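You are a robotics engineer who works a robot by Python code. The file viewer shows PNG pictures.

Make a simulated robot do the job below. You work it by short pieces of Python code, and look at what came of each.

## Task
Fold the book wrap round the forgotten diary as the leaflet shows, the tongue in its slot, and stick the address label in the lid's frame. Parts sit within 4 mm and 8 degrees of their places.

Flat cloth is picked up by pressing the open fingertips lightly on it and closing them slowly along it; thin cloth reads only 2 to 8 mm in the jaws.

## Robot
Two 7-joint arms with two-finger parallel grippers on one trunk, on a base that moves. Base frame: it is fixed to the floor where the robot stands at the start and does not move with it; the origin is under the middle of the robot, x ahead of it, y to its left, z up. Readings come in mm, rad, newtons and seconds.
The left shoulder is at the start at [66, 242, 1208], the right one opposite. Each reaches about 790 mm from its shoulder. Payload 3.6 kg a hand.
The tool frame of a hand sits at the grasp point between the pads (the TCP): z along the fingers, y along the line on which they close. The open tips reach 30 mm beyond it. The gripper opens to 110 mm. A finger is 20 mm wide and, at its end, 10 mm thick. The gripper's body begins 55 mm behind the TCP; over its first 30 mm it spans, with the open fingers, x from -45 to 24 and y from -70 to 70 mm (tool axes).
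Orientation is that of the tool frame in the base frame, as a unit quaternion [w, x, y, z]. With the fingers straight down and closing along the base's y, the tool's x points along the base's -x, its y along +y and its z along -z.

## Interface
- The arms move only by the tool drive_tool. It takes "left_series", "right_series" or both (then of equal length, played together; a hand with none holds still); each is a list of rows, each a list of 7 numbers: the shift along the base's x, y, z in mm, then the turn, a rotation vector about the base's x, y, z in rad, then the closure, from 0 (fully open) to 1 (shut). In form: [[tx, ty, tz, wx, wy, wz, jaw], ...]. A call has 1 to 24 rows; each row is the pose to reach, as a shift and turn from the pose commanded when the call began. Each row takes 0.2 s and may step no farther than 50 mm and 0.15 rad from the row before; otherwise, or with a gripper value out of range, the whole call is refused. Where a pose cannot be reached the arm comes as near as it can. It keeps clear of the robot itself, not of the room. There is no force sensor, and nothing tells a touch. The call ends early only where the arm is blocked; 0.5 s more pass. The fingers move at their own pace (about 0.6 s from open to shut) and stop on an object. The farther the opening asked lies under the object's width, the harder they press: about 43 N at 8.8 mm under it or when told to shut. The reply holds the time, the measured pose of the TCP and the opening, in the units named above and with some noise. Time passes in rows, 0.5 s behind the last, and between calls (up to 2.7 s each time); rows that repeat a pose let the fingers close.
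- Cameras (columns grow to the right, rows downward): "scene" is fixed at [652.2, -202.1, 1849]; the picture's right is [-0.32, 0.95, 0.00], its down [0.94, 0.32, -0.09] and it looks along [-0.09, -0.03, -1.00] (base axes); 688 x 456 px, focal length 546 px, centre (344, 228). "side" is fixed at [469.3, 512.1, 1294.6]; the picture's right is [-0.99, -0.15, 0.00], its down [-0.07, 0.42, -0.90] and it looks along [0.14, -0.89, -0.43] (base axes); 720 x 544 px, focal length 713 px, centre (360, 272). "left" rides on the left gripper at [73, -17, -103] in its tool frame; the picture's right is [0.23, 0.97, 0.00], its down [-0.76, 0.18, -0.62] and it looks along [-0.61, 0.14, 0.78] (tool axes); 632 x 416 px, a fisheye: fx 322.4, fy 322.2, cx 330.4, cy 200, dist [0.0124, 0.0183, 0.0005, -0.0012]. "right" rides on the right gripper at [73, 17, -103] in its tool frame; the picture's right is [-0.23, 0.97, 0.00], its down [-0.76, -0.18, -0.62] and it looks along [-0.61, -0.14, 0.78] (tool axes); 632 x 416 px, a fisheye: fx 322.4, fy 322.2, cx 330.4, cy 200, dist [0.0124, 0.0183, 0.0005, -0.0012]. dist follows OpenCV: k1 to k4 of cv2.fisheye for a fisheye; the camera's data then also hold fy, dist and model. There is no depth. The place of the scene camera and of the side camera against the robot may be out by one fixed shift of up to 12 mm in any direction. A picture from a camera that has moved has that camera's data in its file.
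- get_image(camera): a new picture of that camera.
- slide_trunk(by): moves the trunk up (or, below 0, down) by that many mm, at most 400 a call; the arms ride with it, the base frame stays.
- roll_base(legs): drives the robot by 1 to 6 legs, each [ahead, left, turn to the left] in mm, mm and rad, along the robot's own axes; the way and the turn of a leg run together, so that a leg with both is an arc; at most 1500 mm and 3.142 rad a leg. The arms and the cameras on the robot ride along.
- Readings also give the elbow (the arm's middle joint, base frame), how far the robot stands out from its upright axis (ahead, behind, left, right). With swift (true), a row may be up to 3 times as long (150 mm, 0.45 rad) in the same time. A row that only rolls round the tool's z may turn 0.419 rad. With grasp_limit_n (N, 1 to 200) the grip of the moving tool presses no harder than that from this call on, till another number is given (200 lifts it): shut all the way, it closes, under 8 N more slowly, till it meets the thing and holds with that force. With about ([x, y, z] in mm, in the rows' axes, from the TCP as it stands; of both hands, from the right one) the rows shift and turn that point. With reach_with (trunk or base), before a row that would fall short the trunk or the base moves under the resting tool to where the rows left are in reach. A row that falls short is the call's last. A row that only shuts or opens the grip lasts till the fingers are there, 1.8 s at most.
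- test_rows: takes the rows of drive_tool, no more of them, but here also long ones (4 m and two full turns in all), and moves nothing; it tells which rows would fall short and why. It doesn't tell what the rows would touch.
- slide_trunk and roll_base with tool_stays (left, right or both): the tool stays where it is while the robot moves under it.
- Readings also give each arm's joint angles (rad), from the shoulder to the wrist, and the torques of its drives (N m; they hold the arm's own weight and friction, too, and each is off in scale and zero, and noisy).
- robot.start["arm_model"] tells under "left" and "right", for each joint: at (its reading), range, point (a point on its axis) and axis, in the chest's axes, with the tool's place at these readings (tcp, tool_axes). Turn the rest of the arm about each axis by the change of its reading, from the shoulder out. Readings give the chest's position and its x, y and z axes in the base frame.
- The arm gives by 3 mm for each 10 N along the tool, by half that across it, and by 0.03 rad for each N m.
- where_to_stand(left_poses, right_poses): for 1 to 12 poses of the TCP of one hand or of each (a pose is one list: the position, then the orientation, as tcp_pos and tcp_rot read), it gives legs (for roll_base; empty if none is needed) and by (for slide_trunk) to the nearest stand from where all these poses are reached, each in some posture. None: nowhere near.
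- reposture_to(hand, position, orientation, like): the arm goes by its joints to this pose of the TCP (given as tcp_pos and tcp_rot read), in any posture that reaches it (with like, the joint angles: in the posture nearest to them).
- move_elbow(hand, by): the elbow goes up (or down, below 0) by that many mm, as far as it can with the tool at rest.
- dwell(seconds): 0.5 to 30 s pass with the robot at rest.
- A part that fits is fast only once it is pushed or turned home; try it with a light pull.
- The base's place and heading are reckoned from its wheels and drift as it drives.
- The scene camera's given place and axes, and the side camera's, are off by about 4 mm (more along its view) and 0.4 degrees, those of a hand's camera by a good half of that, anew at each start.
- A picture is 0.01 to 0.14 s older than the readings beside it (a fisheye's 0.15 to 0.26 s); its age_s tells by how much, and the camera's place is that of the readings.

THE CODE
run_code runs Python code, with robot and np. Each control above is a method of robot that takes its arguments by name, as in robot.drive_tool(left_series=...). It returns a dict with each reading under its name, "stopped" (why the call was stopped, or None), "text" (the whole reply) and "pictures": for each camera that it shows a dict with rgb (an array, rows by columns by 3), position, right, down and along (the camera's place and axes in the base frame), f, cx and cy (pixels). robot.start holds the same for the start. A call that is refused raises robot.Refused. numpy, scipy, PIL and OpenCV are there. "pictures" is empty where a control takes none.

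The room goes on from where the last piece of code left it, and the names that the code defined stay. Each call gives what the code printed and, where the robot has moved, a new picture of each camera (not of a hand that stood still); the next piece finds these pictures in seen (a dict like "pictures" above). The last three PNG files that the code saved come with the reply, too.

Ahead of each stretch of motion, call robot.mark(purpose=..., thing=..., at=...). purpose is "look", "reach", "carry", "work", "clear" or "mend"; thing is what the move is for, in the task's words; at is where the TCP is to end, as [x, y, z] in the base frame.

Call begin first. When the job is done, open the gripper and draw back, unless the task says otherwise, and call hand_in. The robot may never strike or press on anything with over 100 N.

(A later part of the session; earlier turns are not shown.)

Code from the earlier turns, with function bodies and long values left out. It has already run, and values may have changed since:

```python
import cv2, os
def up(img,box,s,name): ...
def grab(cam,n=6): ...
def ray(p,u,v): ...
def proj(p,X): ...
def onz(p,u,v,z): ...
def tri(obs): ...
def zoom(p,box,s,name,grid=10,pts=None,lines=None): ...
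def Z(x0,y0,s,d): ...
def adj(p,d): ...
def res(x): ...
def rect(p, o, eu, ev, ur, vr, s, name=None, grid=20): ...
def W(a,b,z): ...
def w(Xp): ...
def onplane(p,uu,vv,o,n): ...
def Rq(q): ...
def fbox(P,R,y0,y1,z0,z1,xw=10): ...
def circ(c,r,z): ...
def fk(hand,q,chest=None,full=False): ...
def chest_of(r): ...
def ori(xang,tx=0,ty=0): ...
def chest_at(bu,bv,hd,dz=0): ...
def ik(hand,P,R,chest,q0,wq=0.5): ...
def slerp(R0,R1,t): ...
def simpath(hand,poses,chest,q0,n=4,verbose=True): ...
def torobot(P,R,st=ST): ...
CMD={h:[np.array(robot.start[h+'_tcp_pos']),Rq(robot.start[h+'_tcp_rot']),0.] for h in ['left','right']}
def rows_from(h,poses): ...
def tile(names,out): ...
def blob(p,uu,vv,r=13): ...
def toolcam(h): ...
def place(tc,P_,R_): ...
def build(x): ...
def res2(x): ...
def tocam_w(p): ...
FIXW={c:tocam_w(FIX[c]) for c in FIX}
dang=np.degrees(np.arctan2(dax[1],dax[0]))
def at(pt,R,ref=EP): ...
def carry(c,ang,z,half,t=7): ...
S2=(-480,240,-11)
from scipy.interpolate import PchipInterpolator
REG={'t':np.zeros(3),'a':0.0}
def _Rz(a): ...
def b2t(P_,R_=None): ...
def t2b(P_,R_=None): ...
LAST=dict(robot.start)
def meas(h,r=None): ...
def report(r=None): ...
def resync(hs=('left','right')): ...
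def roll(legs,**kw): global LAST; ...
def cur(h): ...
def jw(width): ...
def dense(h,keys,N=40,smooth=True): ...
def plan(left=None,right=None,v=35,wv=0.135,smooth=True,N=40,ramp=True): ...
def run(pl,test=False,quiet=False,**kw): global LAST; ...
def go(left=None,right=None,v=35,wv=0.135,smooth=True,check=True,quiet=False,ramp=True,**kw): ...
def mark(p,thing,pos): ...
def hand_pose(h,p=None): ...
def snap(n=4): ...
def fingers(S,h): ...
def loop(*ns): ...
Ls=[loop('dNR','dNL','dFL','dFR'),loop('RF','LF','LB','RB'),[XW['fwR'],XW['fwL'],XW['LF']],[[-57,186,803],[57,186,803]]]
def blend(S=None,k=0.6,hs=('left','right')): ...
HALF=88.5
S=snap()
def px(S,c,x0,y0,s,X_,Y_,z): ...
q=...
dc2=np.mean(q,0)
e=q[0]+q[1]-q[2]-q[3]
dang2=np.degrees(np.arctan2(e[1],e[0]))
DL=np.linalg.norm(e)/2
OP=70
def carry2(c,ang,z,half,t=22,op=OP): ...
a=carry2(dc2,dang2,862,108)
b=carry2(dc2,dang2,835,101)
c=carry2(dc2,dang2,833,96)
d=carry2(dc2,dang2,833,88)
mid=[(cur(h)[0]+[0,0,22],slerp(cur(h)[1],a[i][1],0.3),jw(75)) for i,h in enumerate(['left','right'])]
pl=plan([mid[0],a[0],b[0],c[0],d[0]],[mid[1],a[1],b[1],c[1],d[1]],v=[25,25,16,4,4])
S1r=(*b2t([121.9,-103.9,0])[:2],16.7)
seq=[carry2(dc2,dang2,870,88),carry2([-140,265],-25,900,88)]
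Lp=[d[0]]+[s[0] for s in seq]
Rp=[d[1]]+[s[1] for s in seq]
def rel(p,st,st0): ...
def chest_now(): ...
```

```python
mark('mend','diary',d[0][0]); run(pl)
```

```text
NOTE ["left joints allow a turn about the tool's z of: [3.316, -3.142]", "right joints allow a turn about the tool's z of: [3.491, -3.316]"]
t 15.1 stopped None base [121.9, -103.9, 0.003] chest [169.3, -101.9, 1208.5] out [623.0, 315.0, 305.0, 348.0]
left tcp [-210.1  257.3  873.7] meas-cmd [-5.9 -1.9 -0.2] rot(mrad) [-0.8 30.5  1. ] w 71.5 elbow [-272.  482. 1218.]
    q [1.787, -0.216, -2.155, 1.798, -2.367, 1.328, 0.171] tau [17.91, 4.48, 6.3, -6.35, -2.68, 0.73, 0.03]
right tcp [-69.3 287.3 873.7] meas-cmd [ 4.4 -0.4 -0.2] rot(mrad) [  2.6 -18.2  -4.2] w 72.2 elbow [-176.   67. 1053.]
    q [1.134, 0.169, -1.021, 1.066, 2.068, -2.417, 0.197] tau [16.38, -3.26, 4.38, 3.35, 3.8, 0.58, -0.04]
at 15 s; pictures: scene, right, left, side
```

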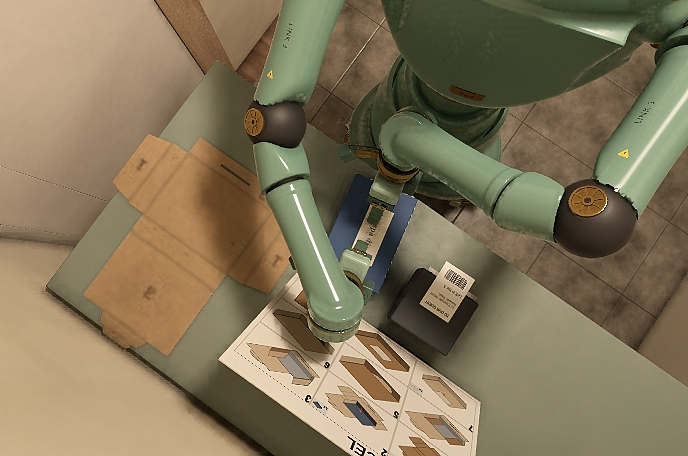

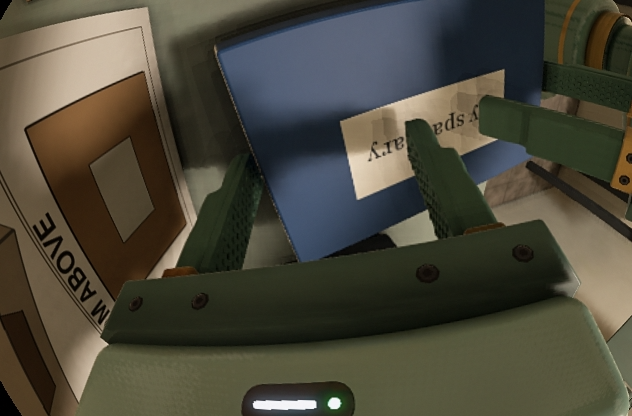

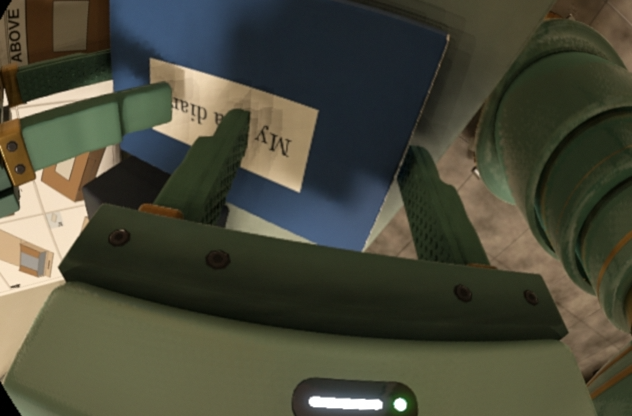

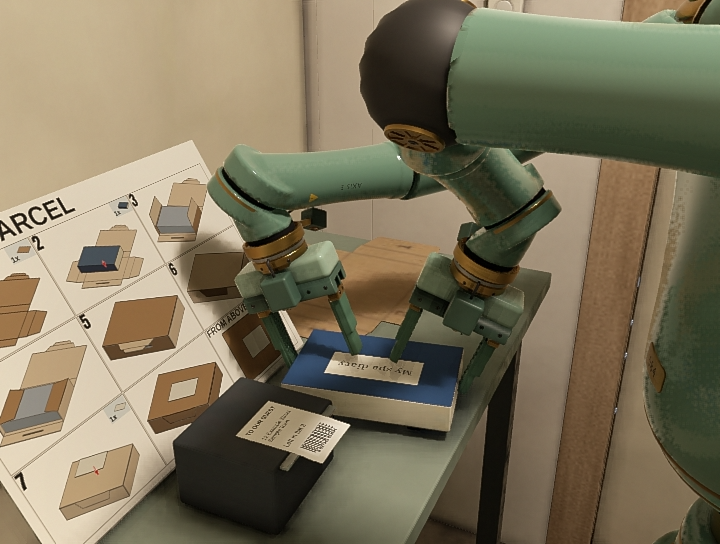

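```python
Sa=snap(2)
e=carry2(dc2,dang2,843,87.5)
mark('carry','diary',carry2([0,0],-90,819,88)[0][0])
go([e[0]],[e[1]],v=5,check=False)
Sb=snap(2)
def mix(Sa,Sb,c): 
    a_=cv2.cvtColor(Sa[c]['rgb'],cv2.COLOR_RGB2GRAY); b_=cv2.cvtColor(Sb[c]['rgb'],cv2.COLOR_RGB2GRAY); return np.dstack([a_,b_,b_])
zoom(mix(Sa,Sb,'right'),(150,0,600,280),3,'a.png'); zoom(mix(Sa,Sb,'side'),(240,270,500,450),4,'b.png')
```

```text
NOTE ["left joints allow a turn about the tool's z of: [3.316, -3.316]", "right joints allow a turn about the tool's z of: [3.316, -3.491]"]
t 16.2 stopped None base [121.9, -103.9, 0.003] chest [169.3, -101.9, 1208.6] out [624.0, 315.0, 305.0, 351.0]
left tcp [-211.7  259.3  882.4] meas-cmd [-8.   0.  -1.5] rot(mrad) [ 0.9 28.  -4.5] w 71.5 elbow [-270.  484. 1229.]
    q [1.81, -0.211, -2.14, 1.815, -2.353, 1.339, 0.161] tau [18.99, 5.64, 6.24, -6.15, -2.94, 0.58, 0.0]
right tcp [-69.7 287.5 886.3] meas-cmd [ 4.5 -0.1  2.4] rot(mrad) [  1.6 -19.9  -3.9] w 72.3 elbow [-177.   69. 1059.]
    q [1.155, 0.178, -1.037, 1.091, 2.112, -2.433, 0.232] tau [16.97, -4.01, 4.33, 3.41, 4.12, 0.73, -0.03]
at 16 s; pictures: scene, right, left, side, a.png, b.png
```

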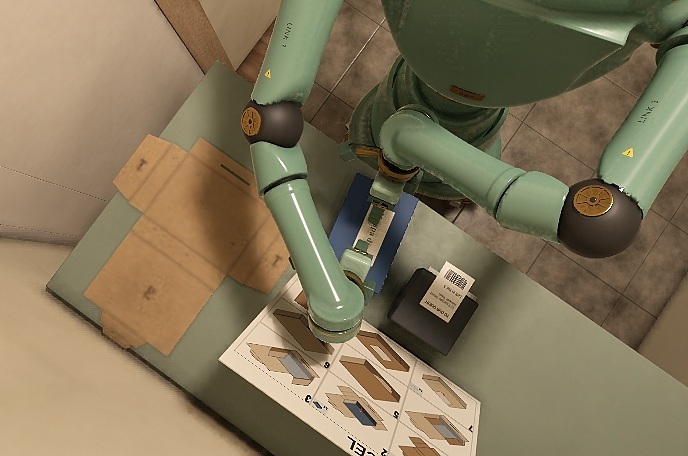

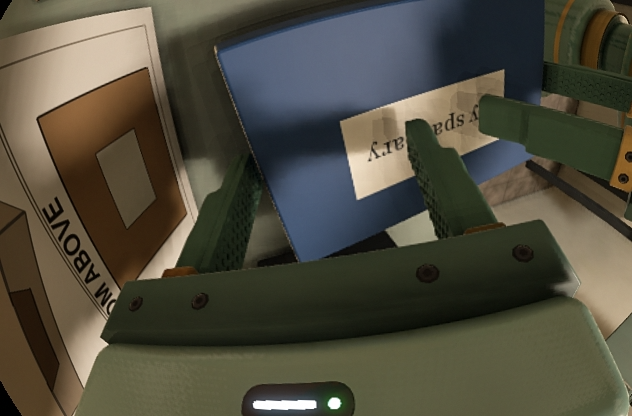

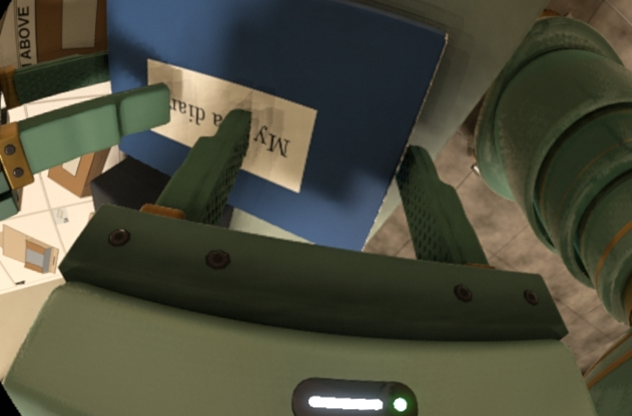

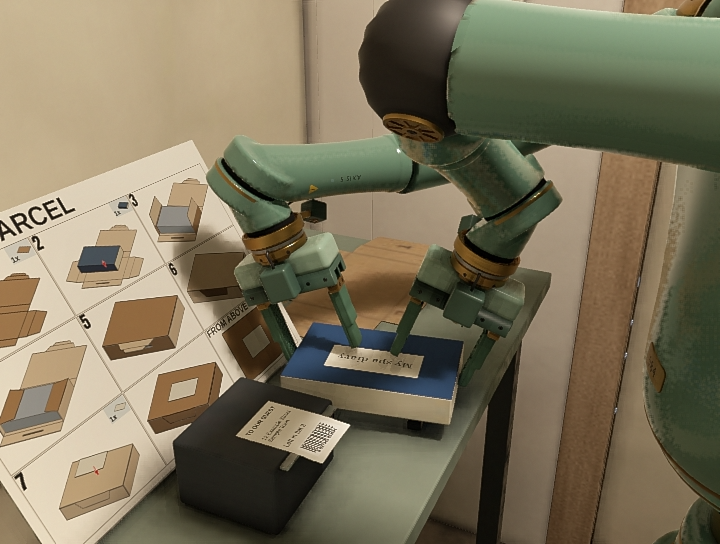

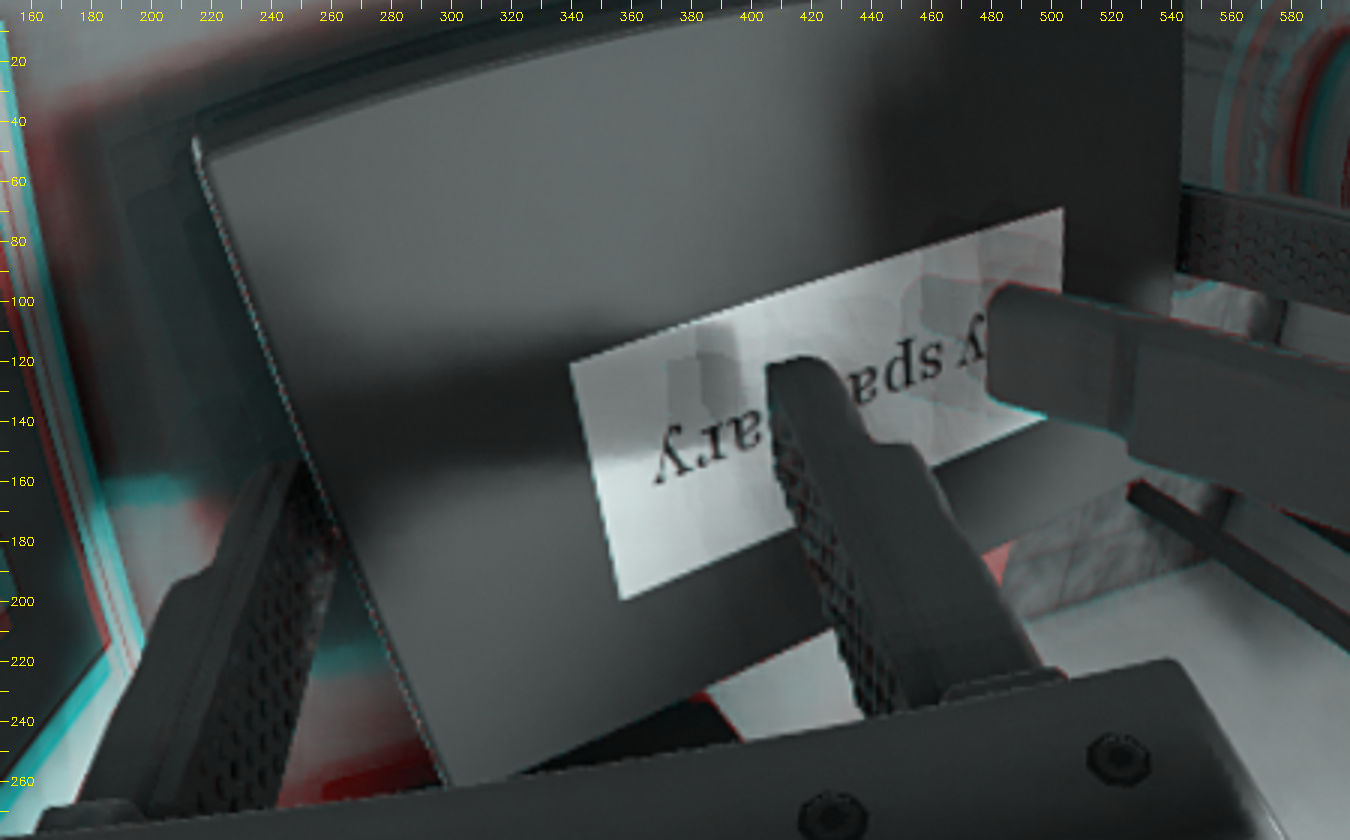

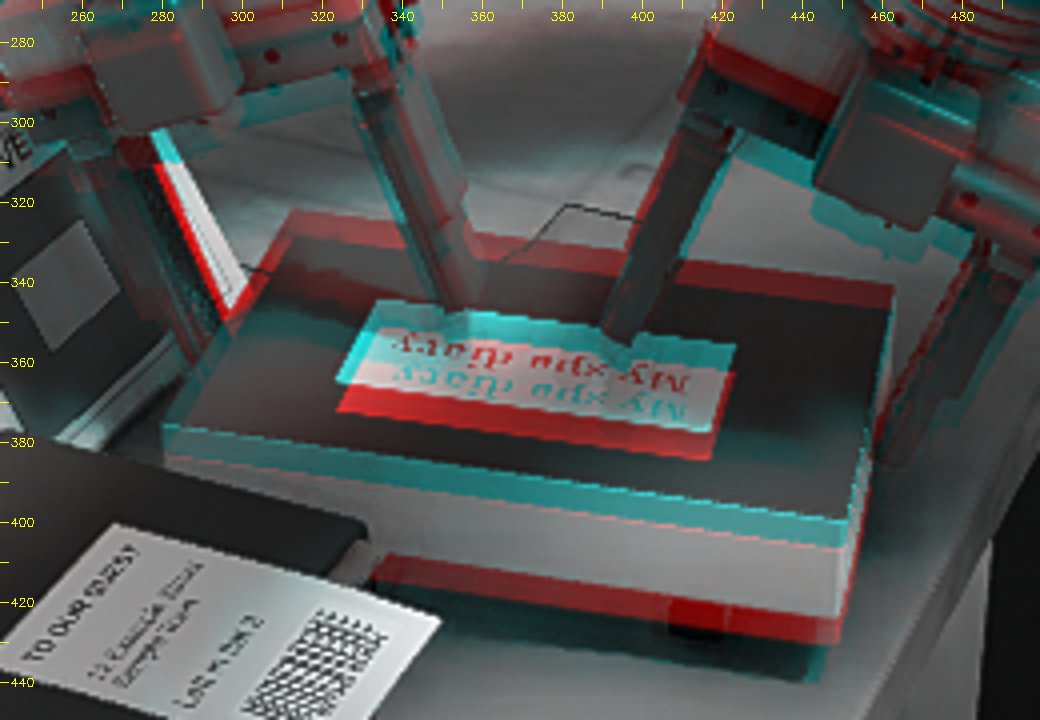

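```python
ax=b2t([121.9,-103.9,0]); print(ax)
n_=ax-FIXW['side']['position']; n_[2]=0; n_/=np.linalg.norm(n_)
for uv in [(683,100),(668,200),(655,300),(645,400),(650,440),(668,475),(695,492),(697,510),(680,535)]:
    q=onplane(FIXW['side'],*uv,ax,n_); print(uv,q,np.linalg.norm((q-ax)[:2]).round(0))
HALF=87.5
def arcpath(keys,n=5):
    # keys: (u,v,ang,z); dense so that both pads keep their distance
    K=np.array(keys,float); s=np.linspace(0,len(K)-1,(len(K)-1)*n+1)[1:]; f=PchipInterpolator(np.arange(len(K)),K)
    ps=[carry2(k[:2],k[2],k[3],HALF) for k in f(s)]
    return [p[0] for p in ps],[p[1] for p in ps]
Lk,Rk=arcpath([(*dc2[:2],dang2,843),(-146,268,6,880),(-135,250,-30,905),(-110,238,-55,908)])
pl=plan(Lk,Rk,v=22,wv=0.085,N=10); run(pl,test=True)
o=simpath('right',[p[:2] for p in Rk[4::5]],chest_now(),LAST['right_joint angles']);simpath('left',[p[:2] for p in Lk[4::5]],chest_now(),LAST['left_joint angles']);
```

```text
[-577.2  228.3    0. ]
(683, 100) [-409.8  191.2 1159.3] 171.0
(668, 200) [-413.4  192.  1063.6] 168.0
(655, 300) [-419.4  193.3  956.5] 162.0
(645, 400) [-429.   195.4  836.9] 152.0
(650, 440) [-442.1  198.3  789.2] 138.0
(668, 475) [-467.3  203.9  753.5] 113.0
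(695, 492) [-496.6  210.4  745.8] 83.0
(697, 510) [-502.7  211.8  723.8] 76.0
(680, 535) [-492.8  209.6  680.7] 86.0
test 16 rows: every row is in reach
right [-80.1 274.9 920.9] err 0.0  1.21  0.29 -1.10  1.25  2.30 -2.43  0.44 elbow [-161.   37. 1075.]
right [-77.6 216.9 945.9] err 0.0  1.15  0.59 -1.02  1.57  2.26 -2.16  0.87 elbow [-170.  -60. 1078.]
right [-72.  183.7 948.9] err 0.0  1.07  0.76 -0.95  1.73  2.13 -1.95  1.14 elbow [-190. -112. 1078.]
left [-211.9  261.1  920.9] err 0.0  1.91 -0.16 -2.09  1.92 -2.33  1.33  0.09 elbow [-274.  496. 1256.]
left [-192.4  283.1  945.9] err 0.0  2.00  0.04 -2.12  1.99 -2.19  0.95 -0.51 elbow [-289.  556. 1284.]
left [-148.   292.3  948.9] err 0.0  1.96  0.11 -2.12  1.78 -1.78  0.77 -1.35 elbow [-292.  578. 1271.]
at 16 s; pictures: scene, side
```

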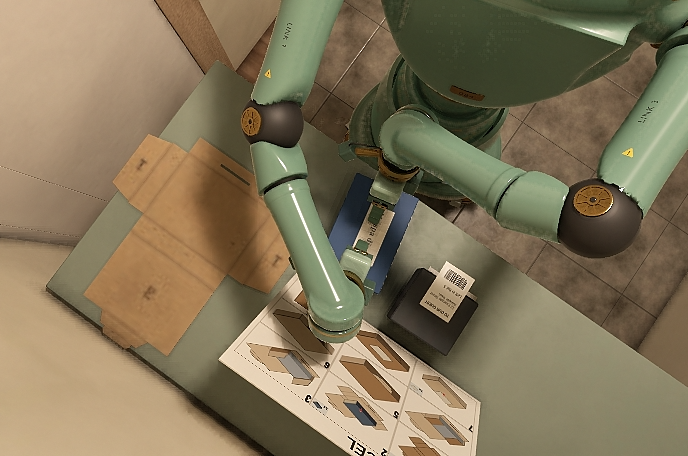

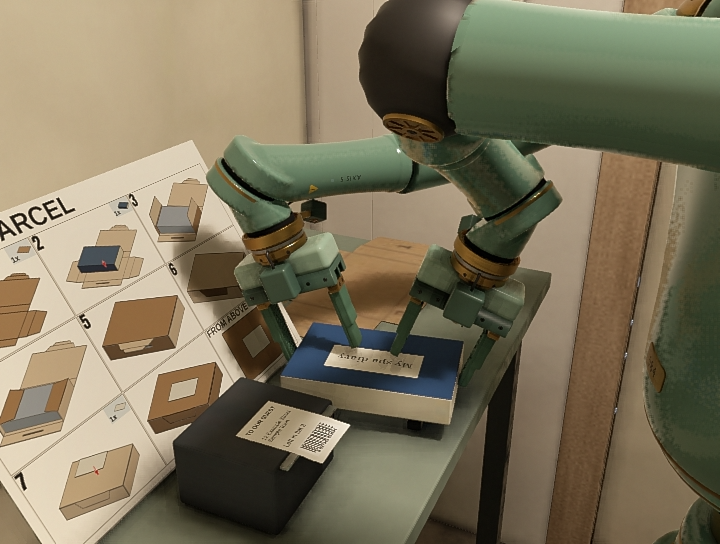

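```python
run(pl)
```

```text
NOTE ["left joints allow a turn about the tool's z of: [1.571, -5.061]", "right joints allow a turn about the tool's z of: [2.094, -4.538]"]
t 19.8 stopped None base [121.9, -103.9, 0.003] chest [168.4, -101.3, 1209.8] out [547.0, 315.0, 314.0, 517.0]
left tcp [-151.4  297.3  946.8] meas-cmd [-3.4  5.  -2.1] rot(mrad) [20.9 14.2  2.6] w 71.4 elbow [-292.  576. 1277.]
    q [1.974, 0.098, -2.147, 1.782, -1.749, 0.759, -1.351] tau [15.65, -1.48, 12.97, -3.14, -0.88, -3.19, -0.01]
right tcp [-68.8 179.5 948.9] meas-cmd [ 3.2 -4.2 -0. ] rot(mrad) [-19.3 -13.1   0.6] w 72.2 elbow [-189. -110. 1080.]
    q [1.073, 0.759, -0.949, 1.721, 2.119, -1.969, 1.143] tau [18.32, -3.43, 9.21, 4.55, 4.64, 3.08, 0.05]
at 20 s; pictures: scene, right, left, side
```

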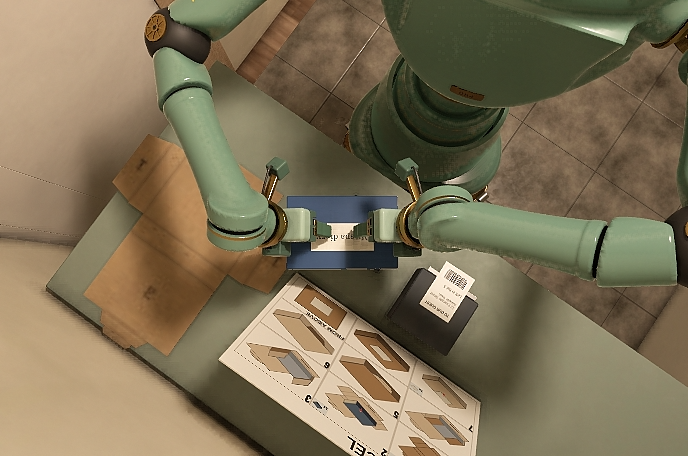

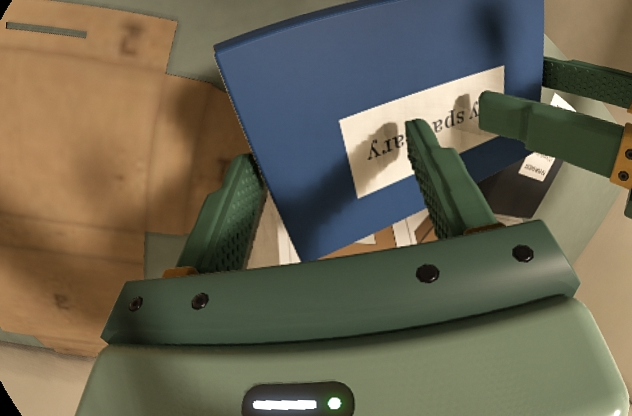

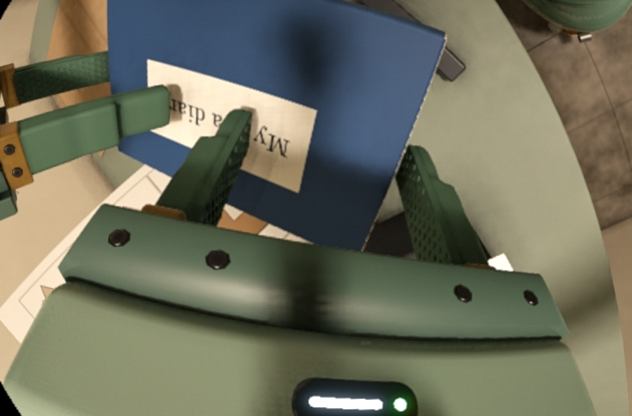

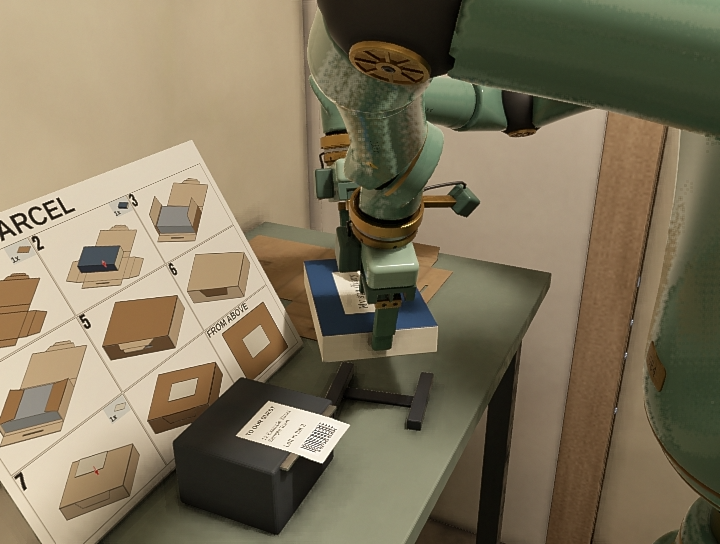

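```python
DEV={h:(meas(h)[0]-CMD[h][0]) for h in CMD}
roll([[108,4,-0.50]])
print(b2t([*LAST['robot x, y, heading'][:2],0]))
```

```text
time: 26.6
left_tcp_pos: [575.0, -377.9, 946.5]
left_tcp_rot: [-0.014, 0.086, 0.98, -0.178]
left_grip_width: 71.5
left_joint angles: [1.972, 0.096, -2.147, 1.78, -1.749, 0.759, -1.351]
left_joint torq
t 26.6 stopped None base [226.6, -127.9, -0.499] chest [266.8, -144.9, 1212.1] out [547.0, 303.0, 314.0, 518.0]
left tcp [-64.8  94.7 946.5] meas-cmd [-1.8 10.  -2.4] rot(mrad) [25.1 -0.4  5.5] w 71.5 elbow [ -58.  407. 1276.]
    q [1.972, 0.096, -2.147, 1.78, -1.749, 0.759, -1.351] tau [16.19, -1.09, 13.32, -3.68, -0.93, -3.26, -0.11]
right tcp [-47.6 -48.8 949.7] meas-cmd [ 1.  -1.8  0.8] rot(mrad) [-23.9  -5.8   6.3] w 72.4 elbow [-295. -246. 1081.]
    q [1.073, 0.759, -0.949, 1.723, 2.117, -1.969, 1.143] tau [18.21, -4.2, 9.02, 4.81, 4.67, 3.16, 0.14]
[-470.   235.1    0. ]
at 27 s; pictures: scene, right, left, side
```

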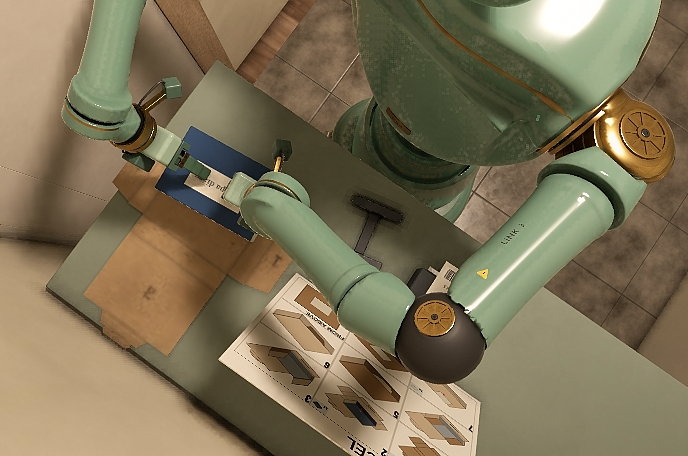

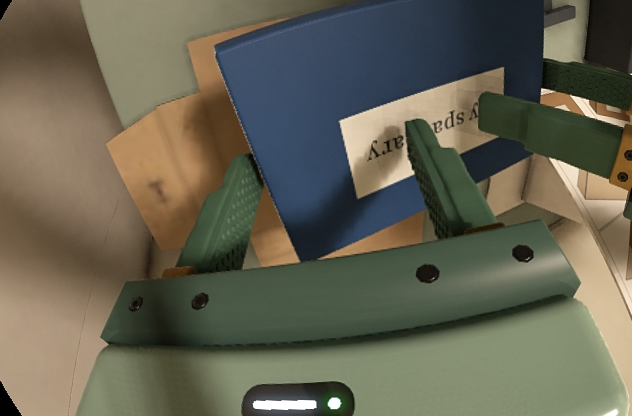

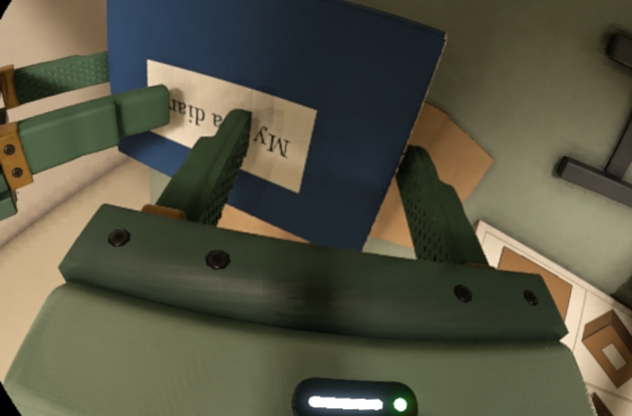

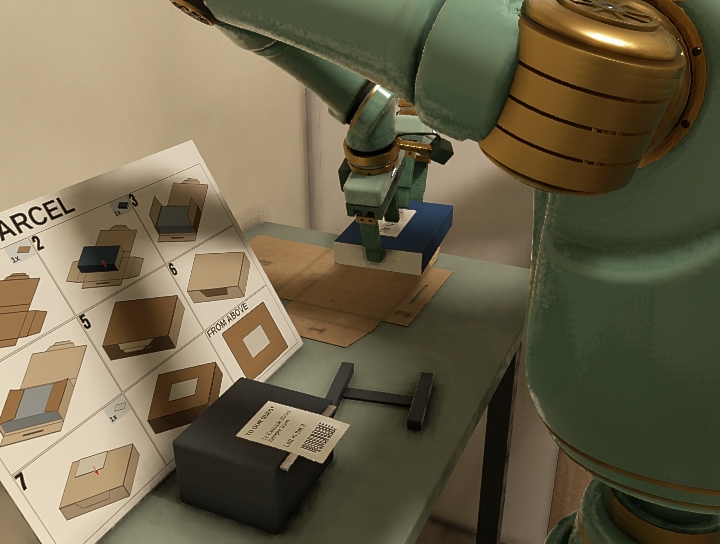

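```python
def flat_outline(z=803,c=(0,0),a=0):
    half=[(-111.3,0),(-111.3,99.3),(-72.7,99.3),(-71.7,101),(-71.7,136.5),(-57.5,186),(57.5,186),(71.7,136.5),(71.7,101),(73.5,99.3),(262,99.3),(262,52),(283,42),(283,32),(299,25),(299,0)]
    pts=half+[(p[0],-p[1]) for p in half[::-1]]
    L=[pts,[(-72.7,99.3),(-72.7,-99.3),(73.5,-99.3),(73.5,99.3),(-72.7,99.3)],[(-71.7,136.5),(71.7,136.5)],[(-71.7,-136.5),(71.7,-136.5)],[(113,99.3),(113,-99.3)],[(-92.5,34),(-92.5,-34),(-87.5,-34),(-87.5,34),(-92.5,34)]]
    Rz=_Rz(np.radians(a))
    return [[Rz@np.array([p[0],p[1],z])+[c[0],c[1],0] for p in l] for l in L]
def diary_box(c,ang,ztop,L=188.5,B=122,H=31):
    Rz=_Rz(np.radians(ang)); cs=[Rz@np.array([sx*L/2,sy*B/2,0])+[c[0],c[1],ztop] for sx,sy in [(-1,-1),(1,-1),(1,1),(-1,1),(-1,-1)]]
    return [cs,[p-[0,0,H] for p in cs]]+[[p,p-[0,0,H]] for p in cs[:4]]
S=snap()
pads=[S['left']['hp'][0]+S['left']['hp'][1]@[0,35.7,30],S['right']['hp'][0]+S['right']['hp'][1]@[0,-36.1,30]]
pc=np.mean(pads,0); e=pads[1]-pads[0]; pa=np.degrees(np.arctan2(e[1],e[0])); print(pads,pc,pa,np.linalg.norm(e))
Ls=flat_outline()+diary_box(pc,pa,pc[2]+15)
zoom(S['right'],(80,0,600,290),2.9,'a.png',lines=Ls)
zoom(S['left'],(80,0,600,290),2.9,'b.png',lines=Ls)
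zoom(S['side'],(240,170,500,360),5.5,'c.png',lines=Ls)
```

```text
[array([-66.9, 116.6, 905.9]), array([-45.3, -72.8, 908.5])] [-56.1  21.9 907.2] -83.46823818413196 190.65067196178512
at 27 s; pictures: a.png, b.png, c.png
```

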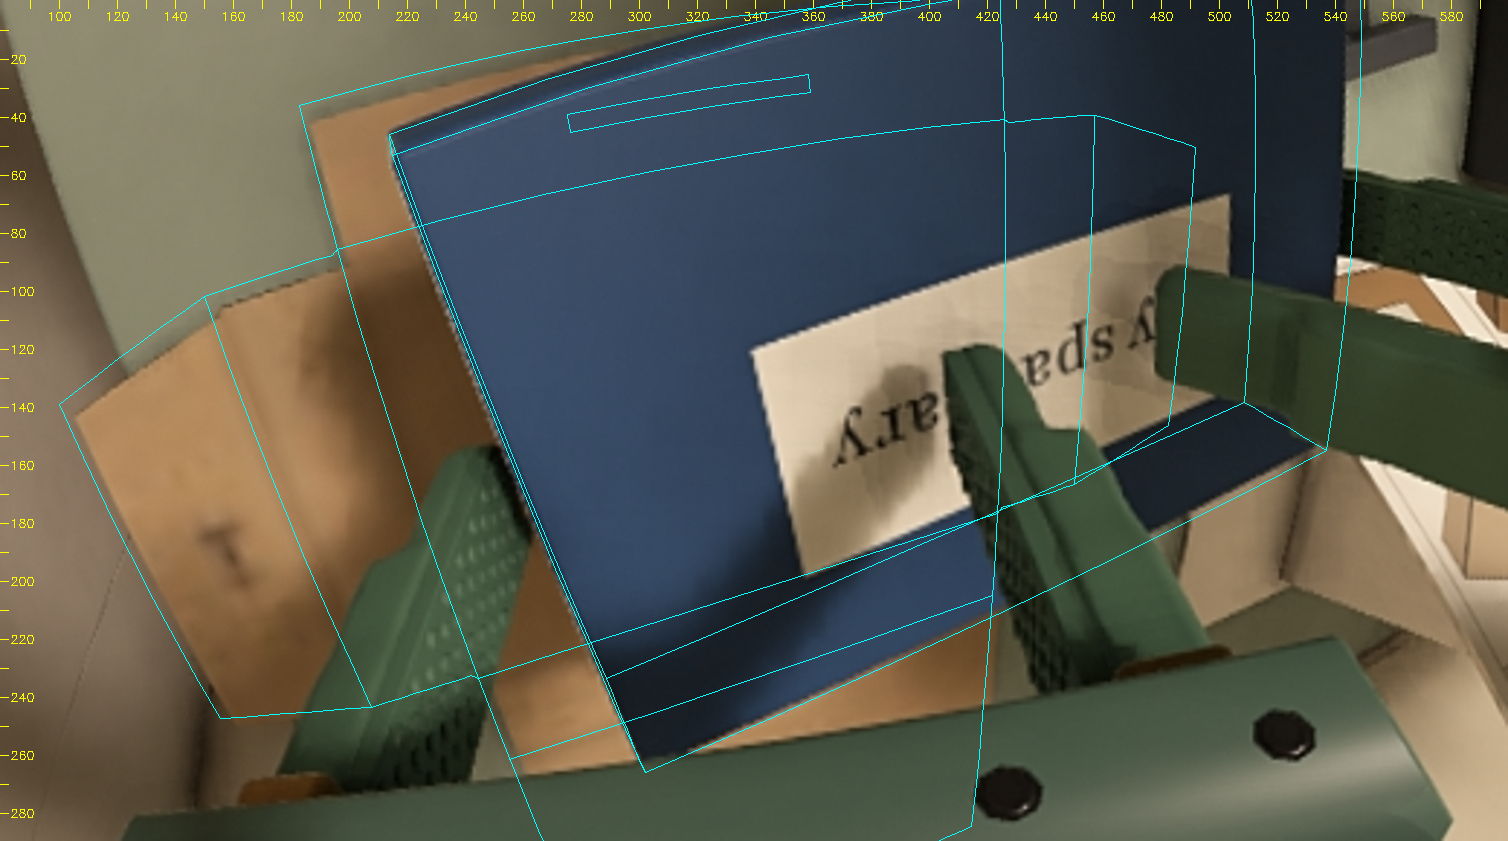

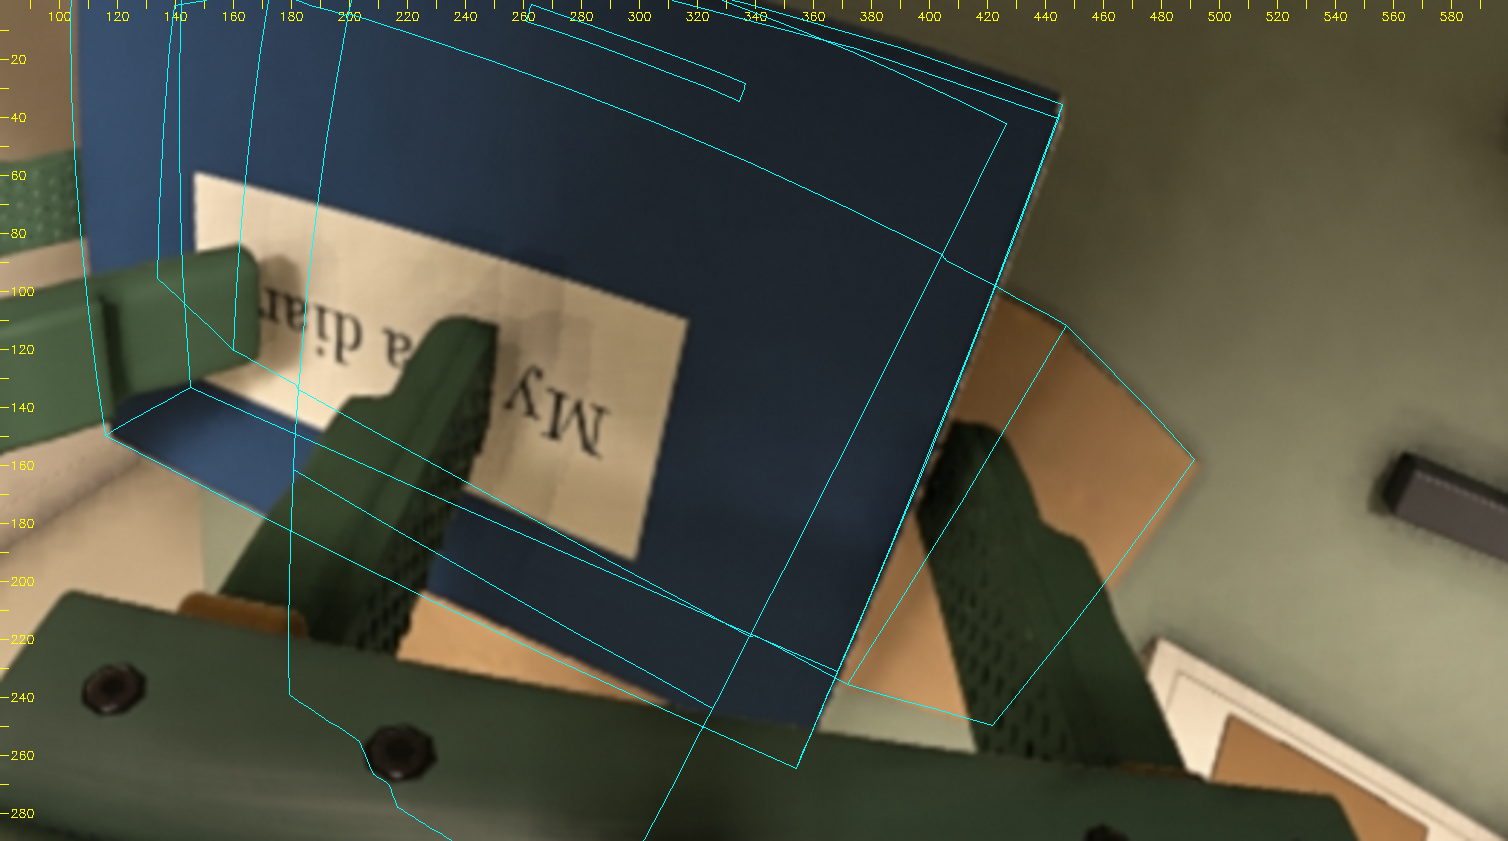

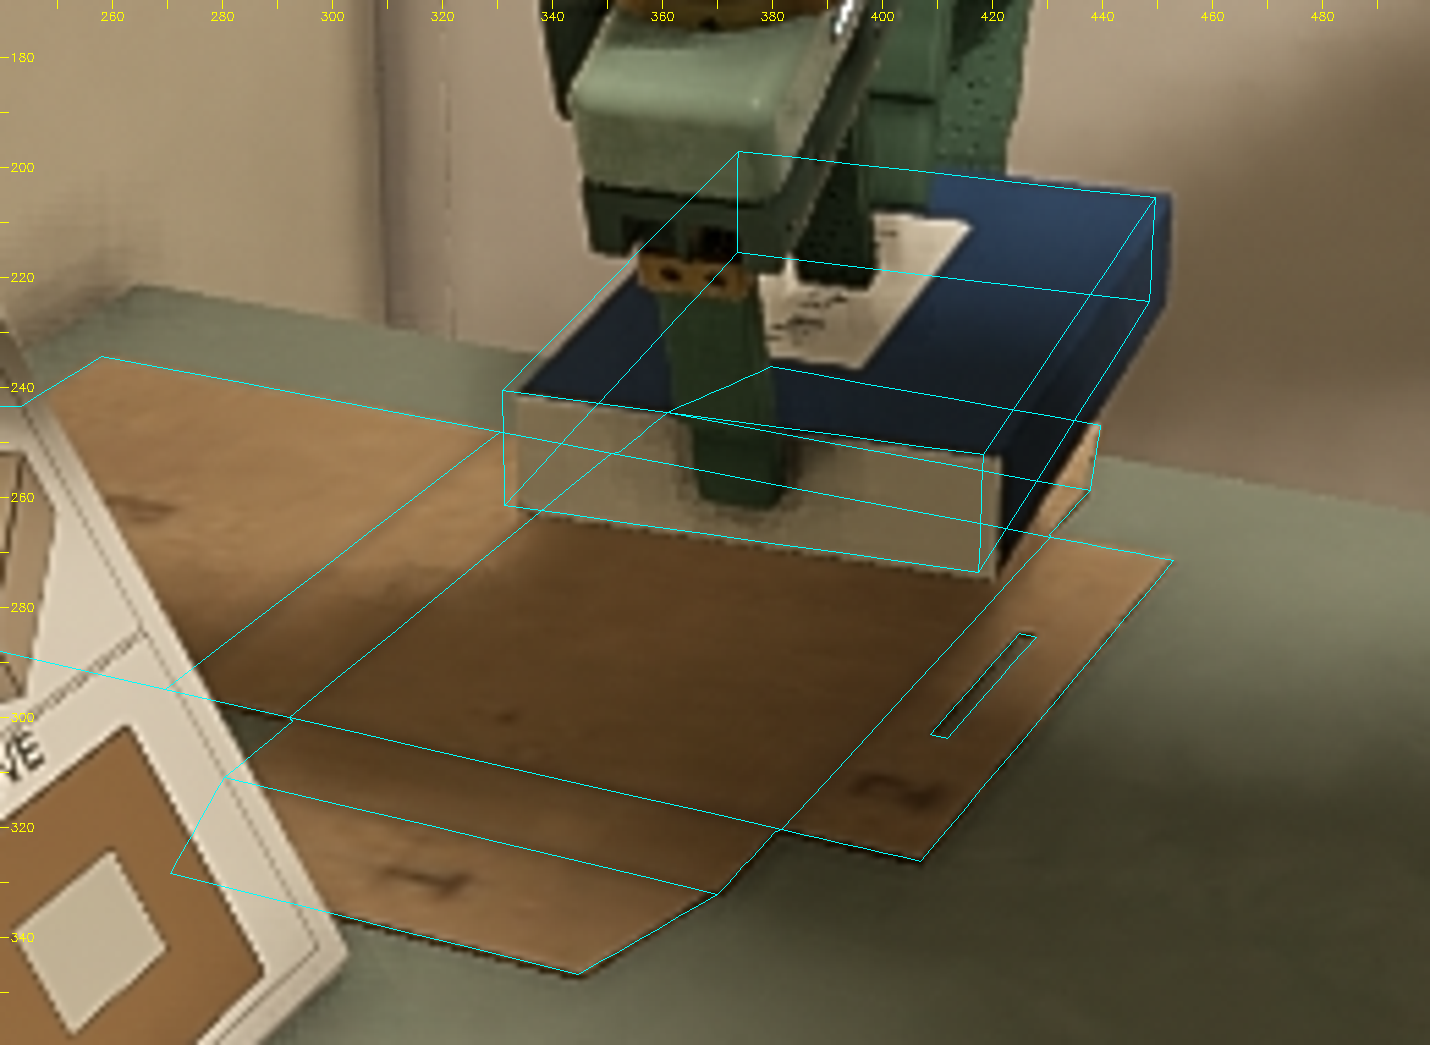

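```python
# commanded pose: remove the common offset left by the base's noisy reading
off=np.mean([t2b(S[h]['hp'][0])-CMD[h][0] for h in CMD],0); off[2]=0; print(off)
def cmdpads():
    return [cur('left')[0]+cur('left')[1]@[0,OP/2,30],cur('right')[0]+cur('right')[1]@[0,-OP/2,30]]
for h in CMD: CMD[h][0]=CMD[h][0]+off
REG['t']=np.array([-3.,-1,0])
cp=cmdpads(); c0=np.mean(cp,0); e=cp[1]-cp[0]; a0=np.degrees(np.arctan2(e[1],e[0])); print(c0,a0,np.linalg.norm(e))
Lk,Rk=arcpath([(*c0[:2],a0,c0[2]),(-14,5,-88.5,880),(1,0,-90.2,830)])
go(Lk,Rk,v=20,wv=0.08)
S=snap()
pads=[S['left']['hp'][0]+S['left']['hp'][1]@[0,35.7,30],S['right']['hp'][0]+S['right']['hp'][1]@[0,-36.1,30]]
pc=np.mean(pads,0); e=pads[1]-pads[0]; pa=np.degrees(np.arctan2(e[1],e[0])); print(pads,pc,pa,np.linalg.norm(e))
Ls=flat_outline()+diary_box(pc,pa,pc[2]+15)[:1]
zoom(S['right'],(20,0,420,290),3.5,'a.png',lines=Ls)
zoom(S['left'],(230,0,630,290),3.5,'b.png',lines=Ls)
zoom(S['side'],(240,210,480,360),6,'c.png',lines=flat_outline()+diary_box(pc,pa,pc[2]+15))
```

```text
[0.6 3.2 0. ]
[-59.2  21.1 908. ] -83.76248131556734 174.9999999999999
test 7 rows: every row is in reach
NOTE ["left joints allow a turn about the tool's z of: [1.047, -4.887]", "right joints allow a turn about the tool's z of: [2.094, -4.014]"]
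t 28.3 stopped None base [226.6, -127.8, -0.499] chest [267.2, -145.3, 1212.0] out [601.0, 303.0, 308.0, 480.0]
left tcp [  3.2  72.9 868.3] meas-cmd [ 2.   6.6 -2.6] rot(mrad) [23.4 -6.2 12. ] w 71.4 elbow [ -59.  382. 1194.]
    q [1.696, 0.031, -2.136, 1.323, -1.562, 0.771, -1.918] tau [18.66, -5.92, 13.41, -0.84, 0.3, -2.91, 0.06]
right tcp [  1.  -72.6 870.1] meas-cmd [ 0.3 -6.3 -0.8] rot(mrad) [-20.4   1.9   4.8] w 71.9 elbow [-280. -211. 1050.]
    q [0.998, 0.611, -0.92, 1.363, 1.901, -1.824, 0.913] tau [19.64, -4.5, 7.91, 5.57, 4.75, 2.56, 0.09]
[array([  2.9,  94.9, 827.1]), array([  1. , -95.3, 829.6])] [  2.   -0.2 828.4] -90.57915610160838 190.30626313580646
at 28 s; pictures: scene, right, left, side, a.png, b.png, c.png
```

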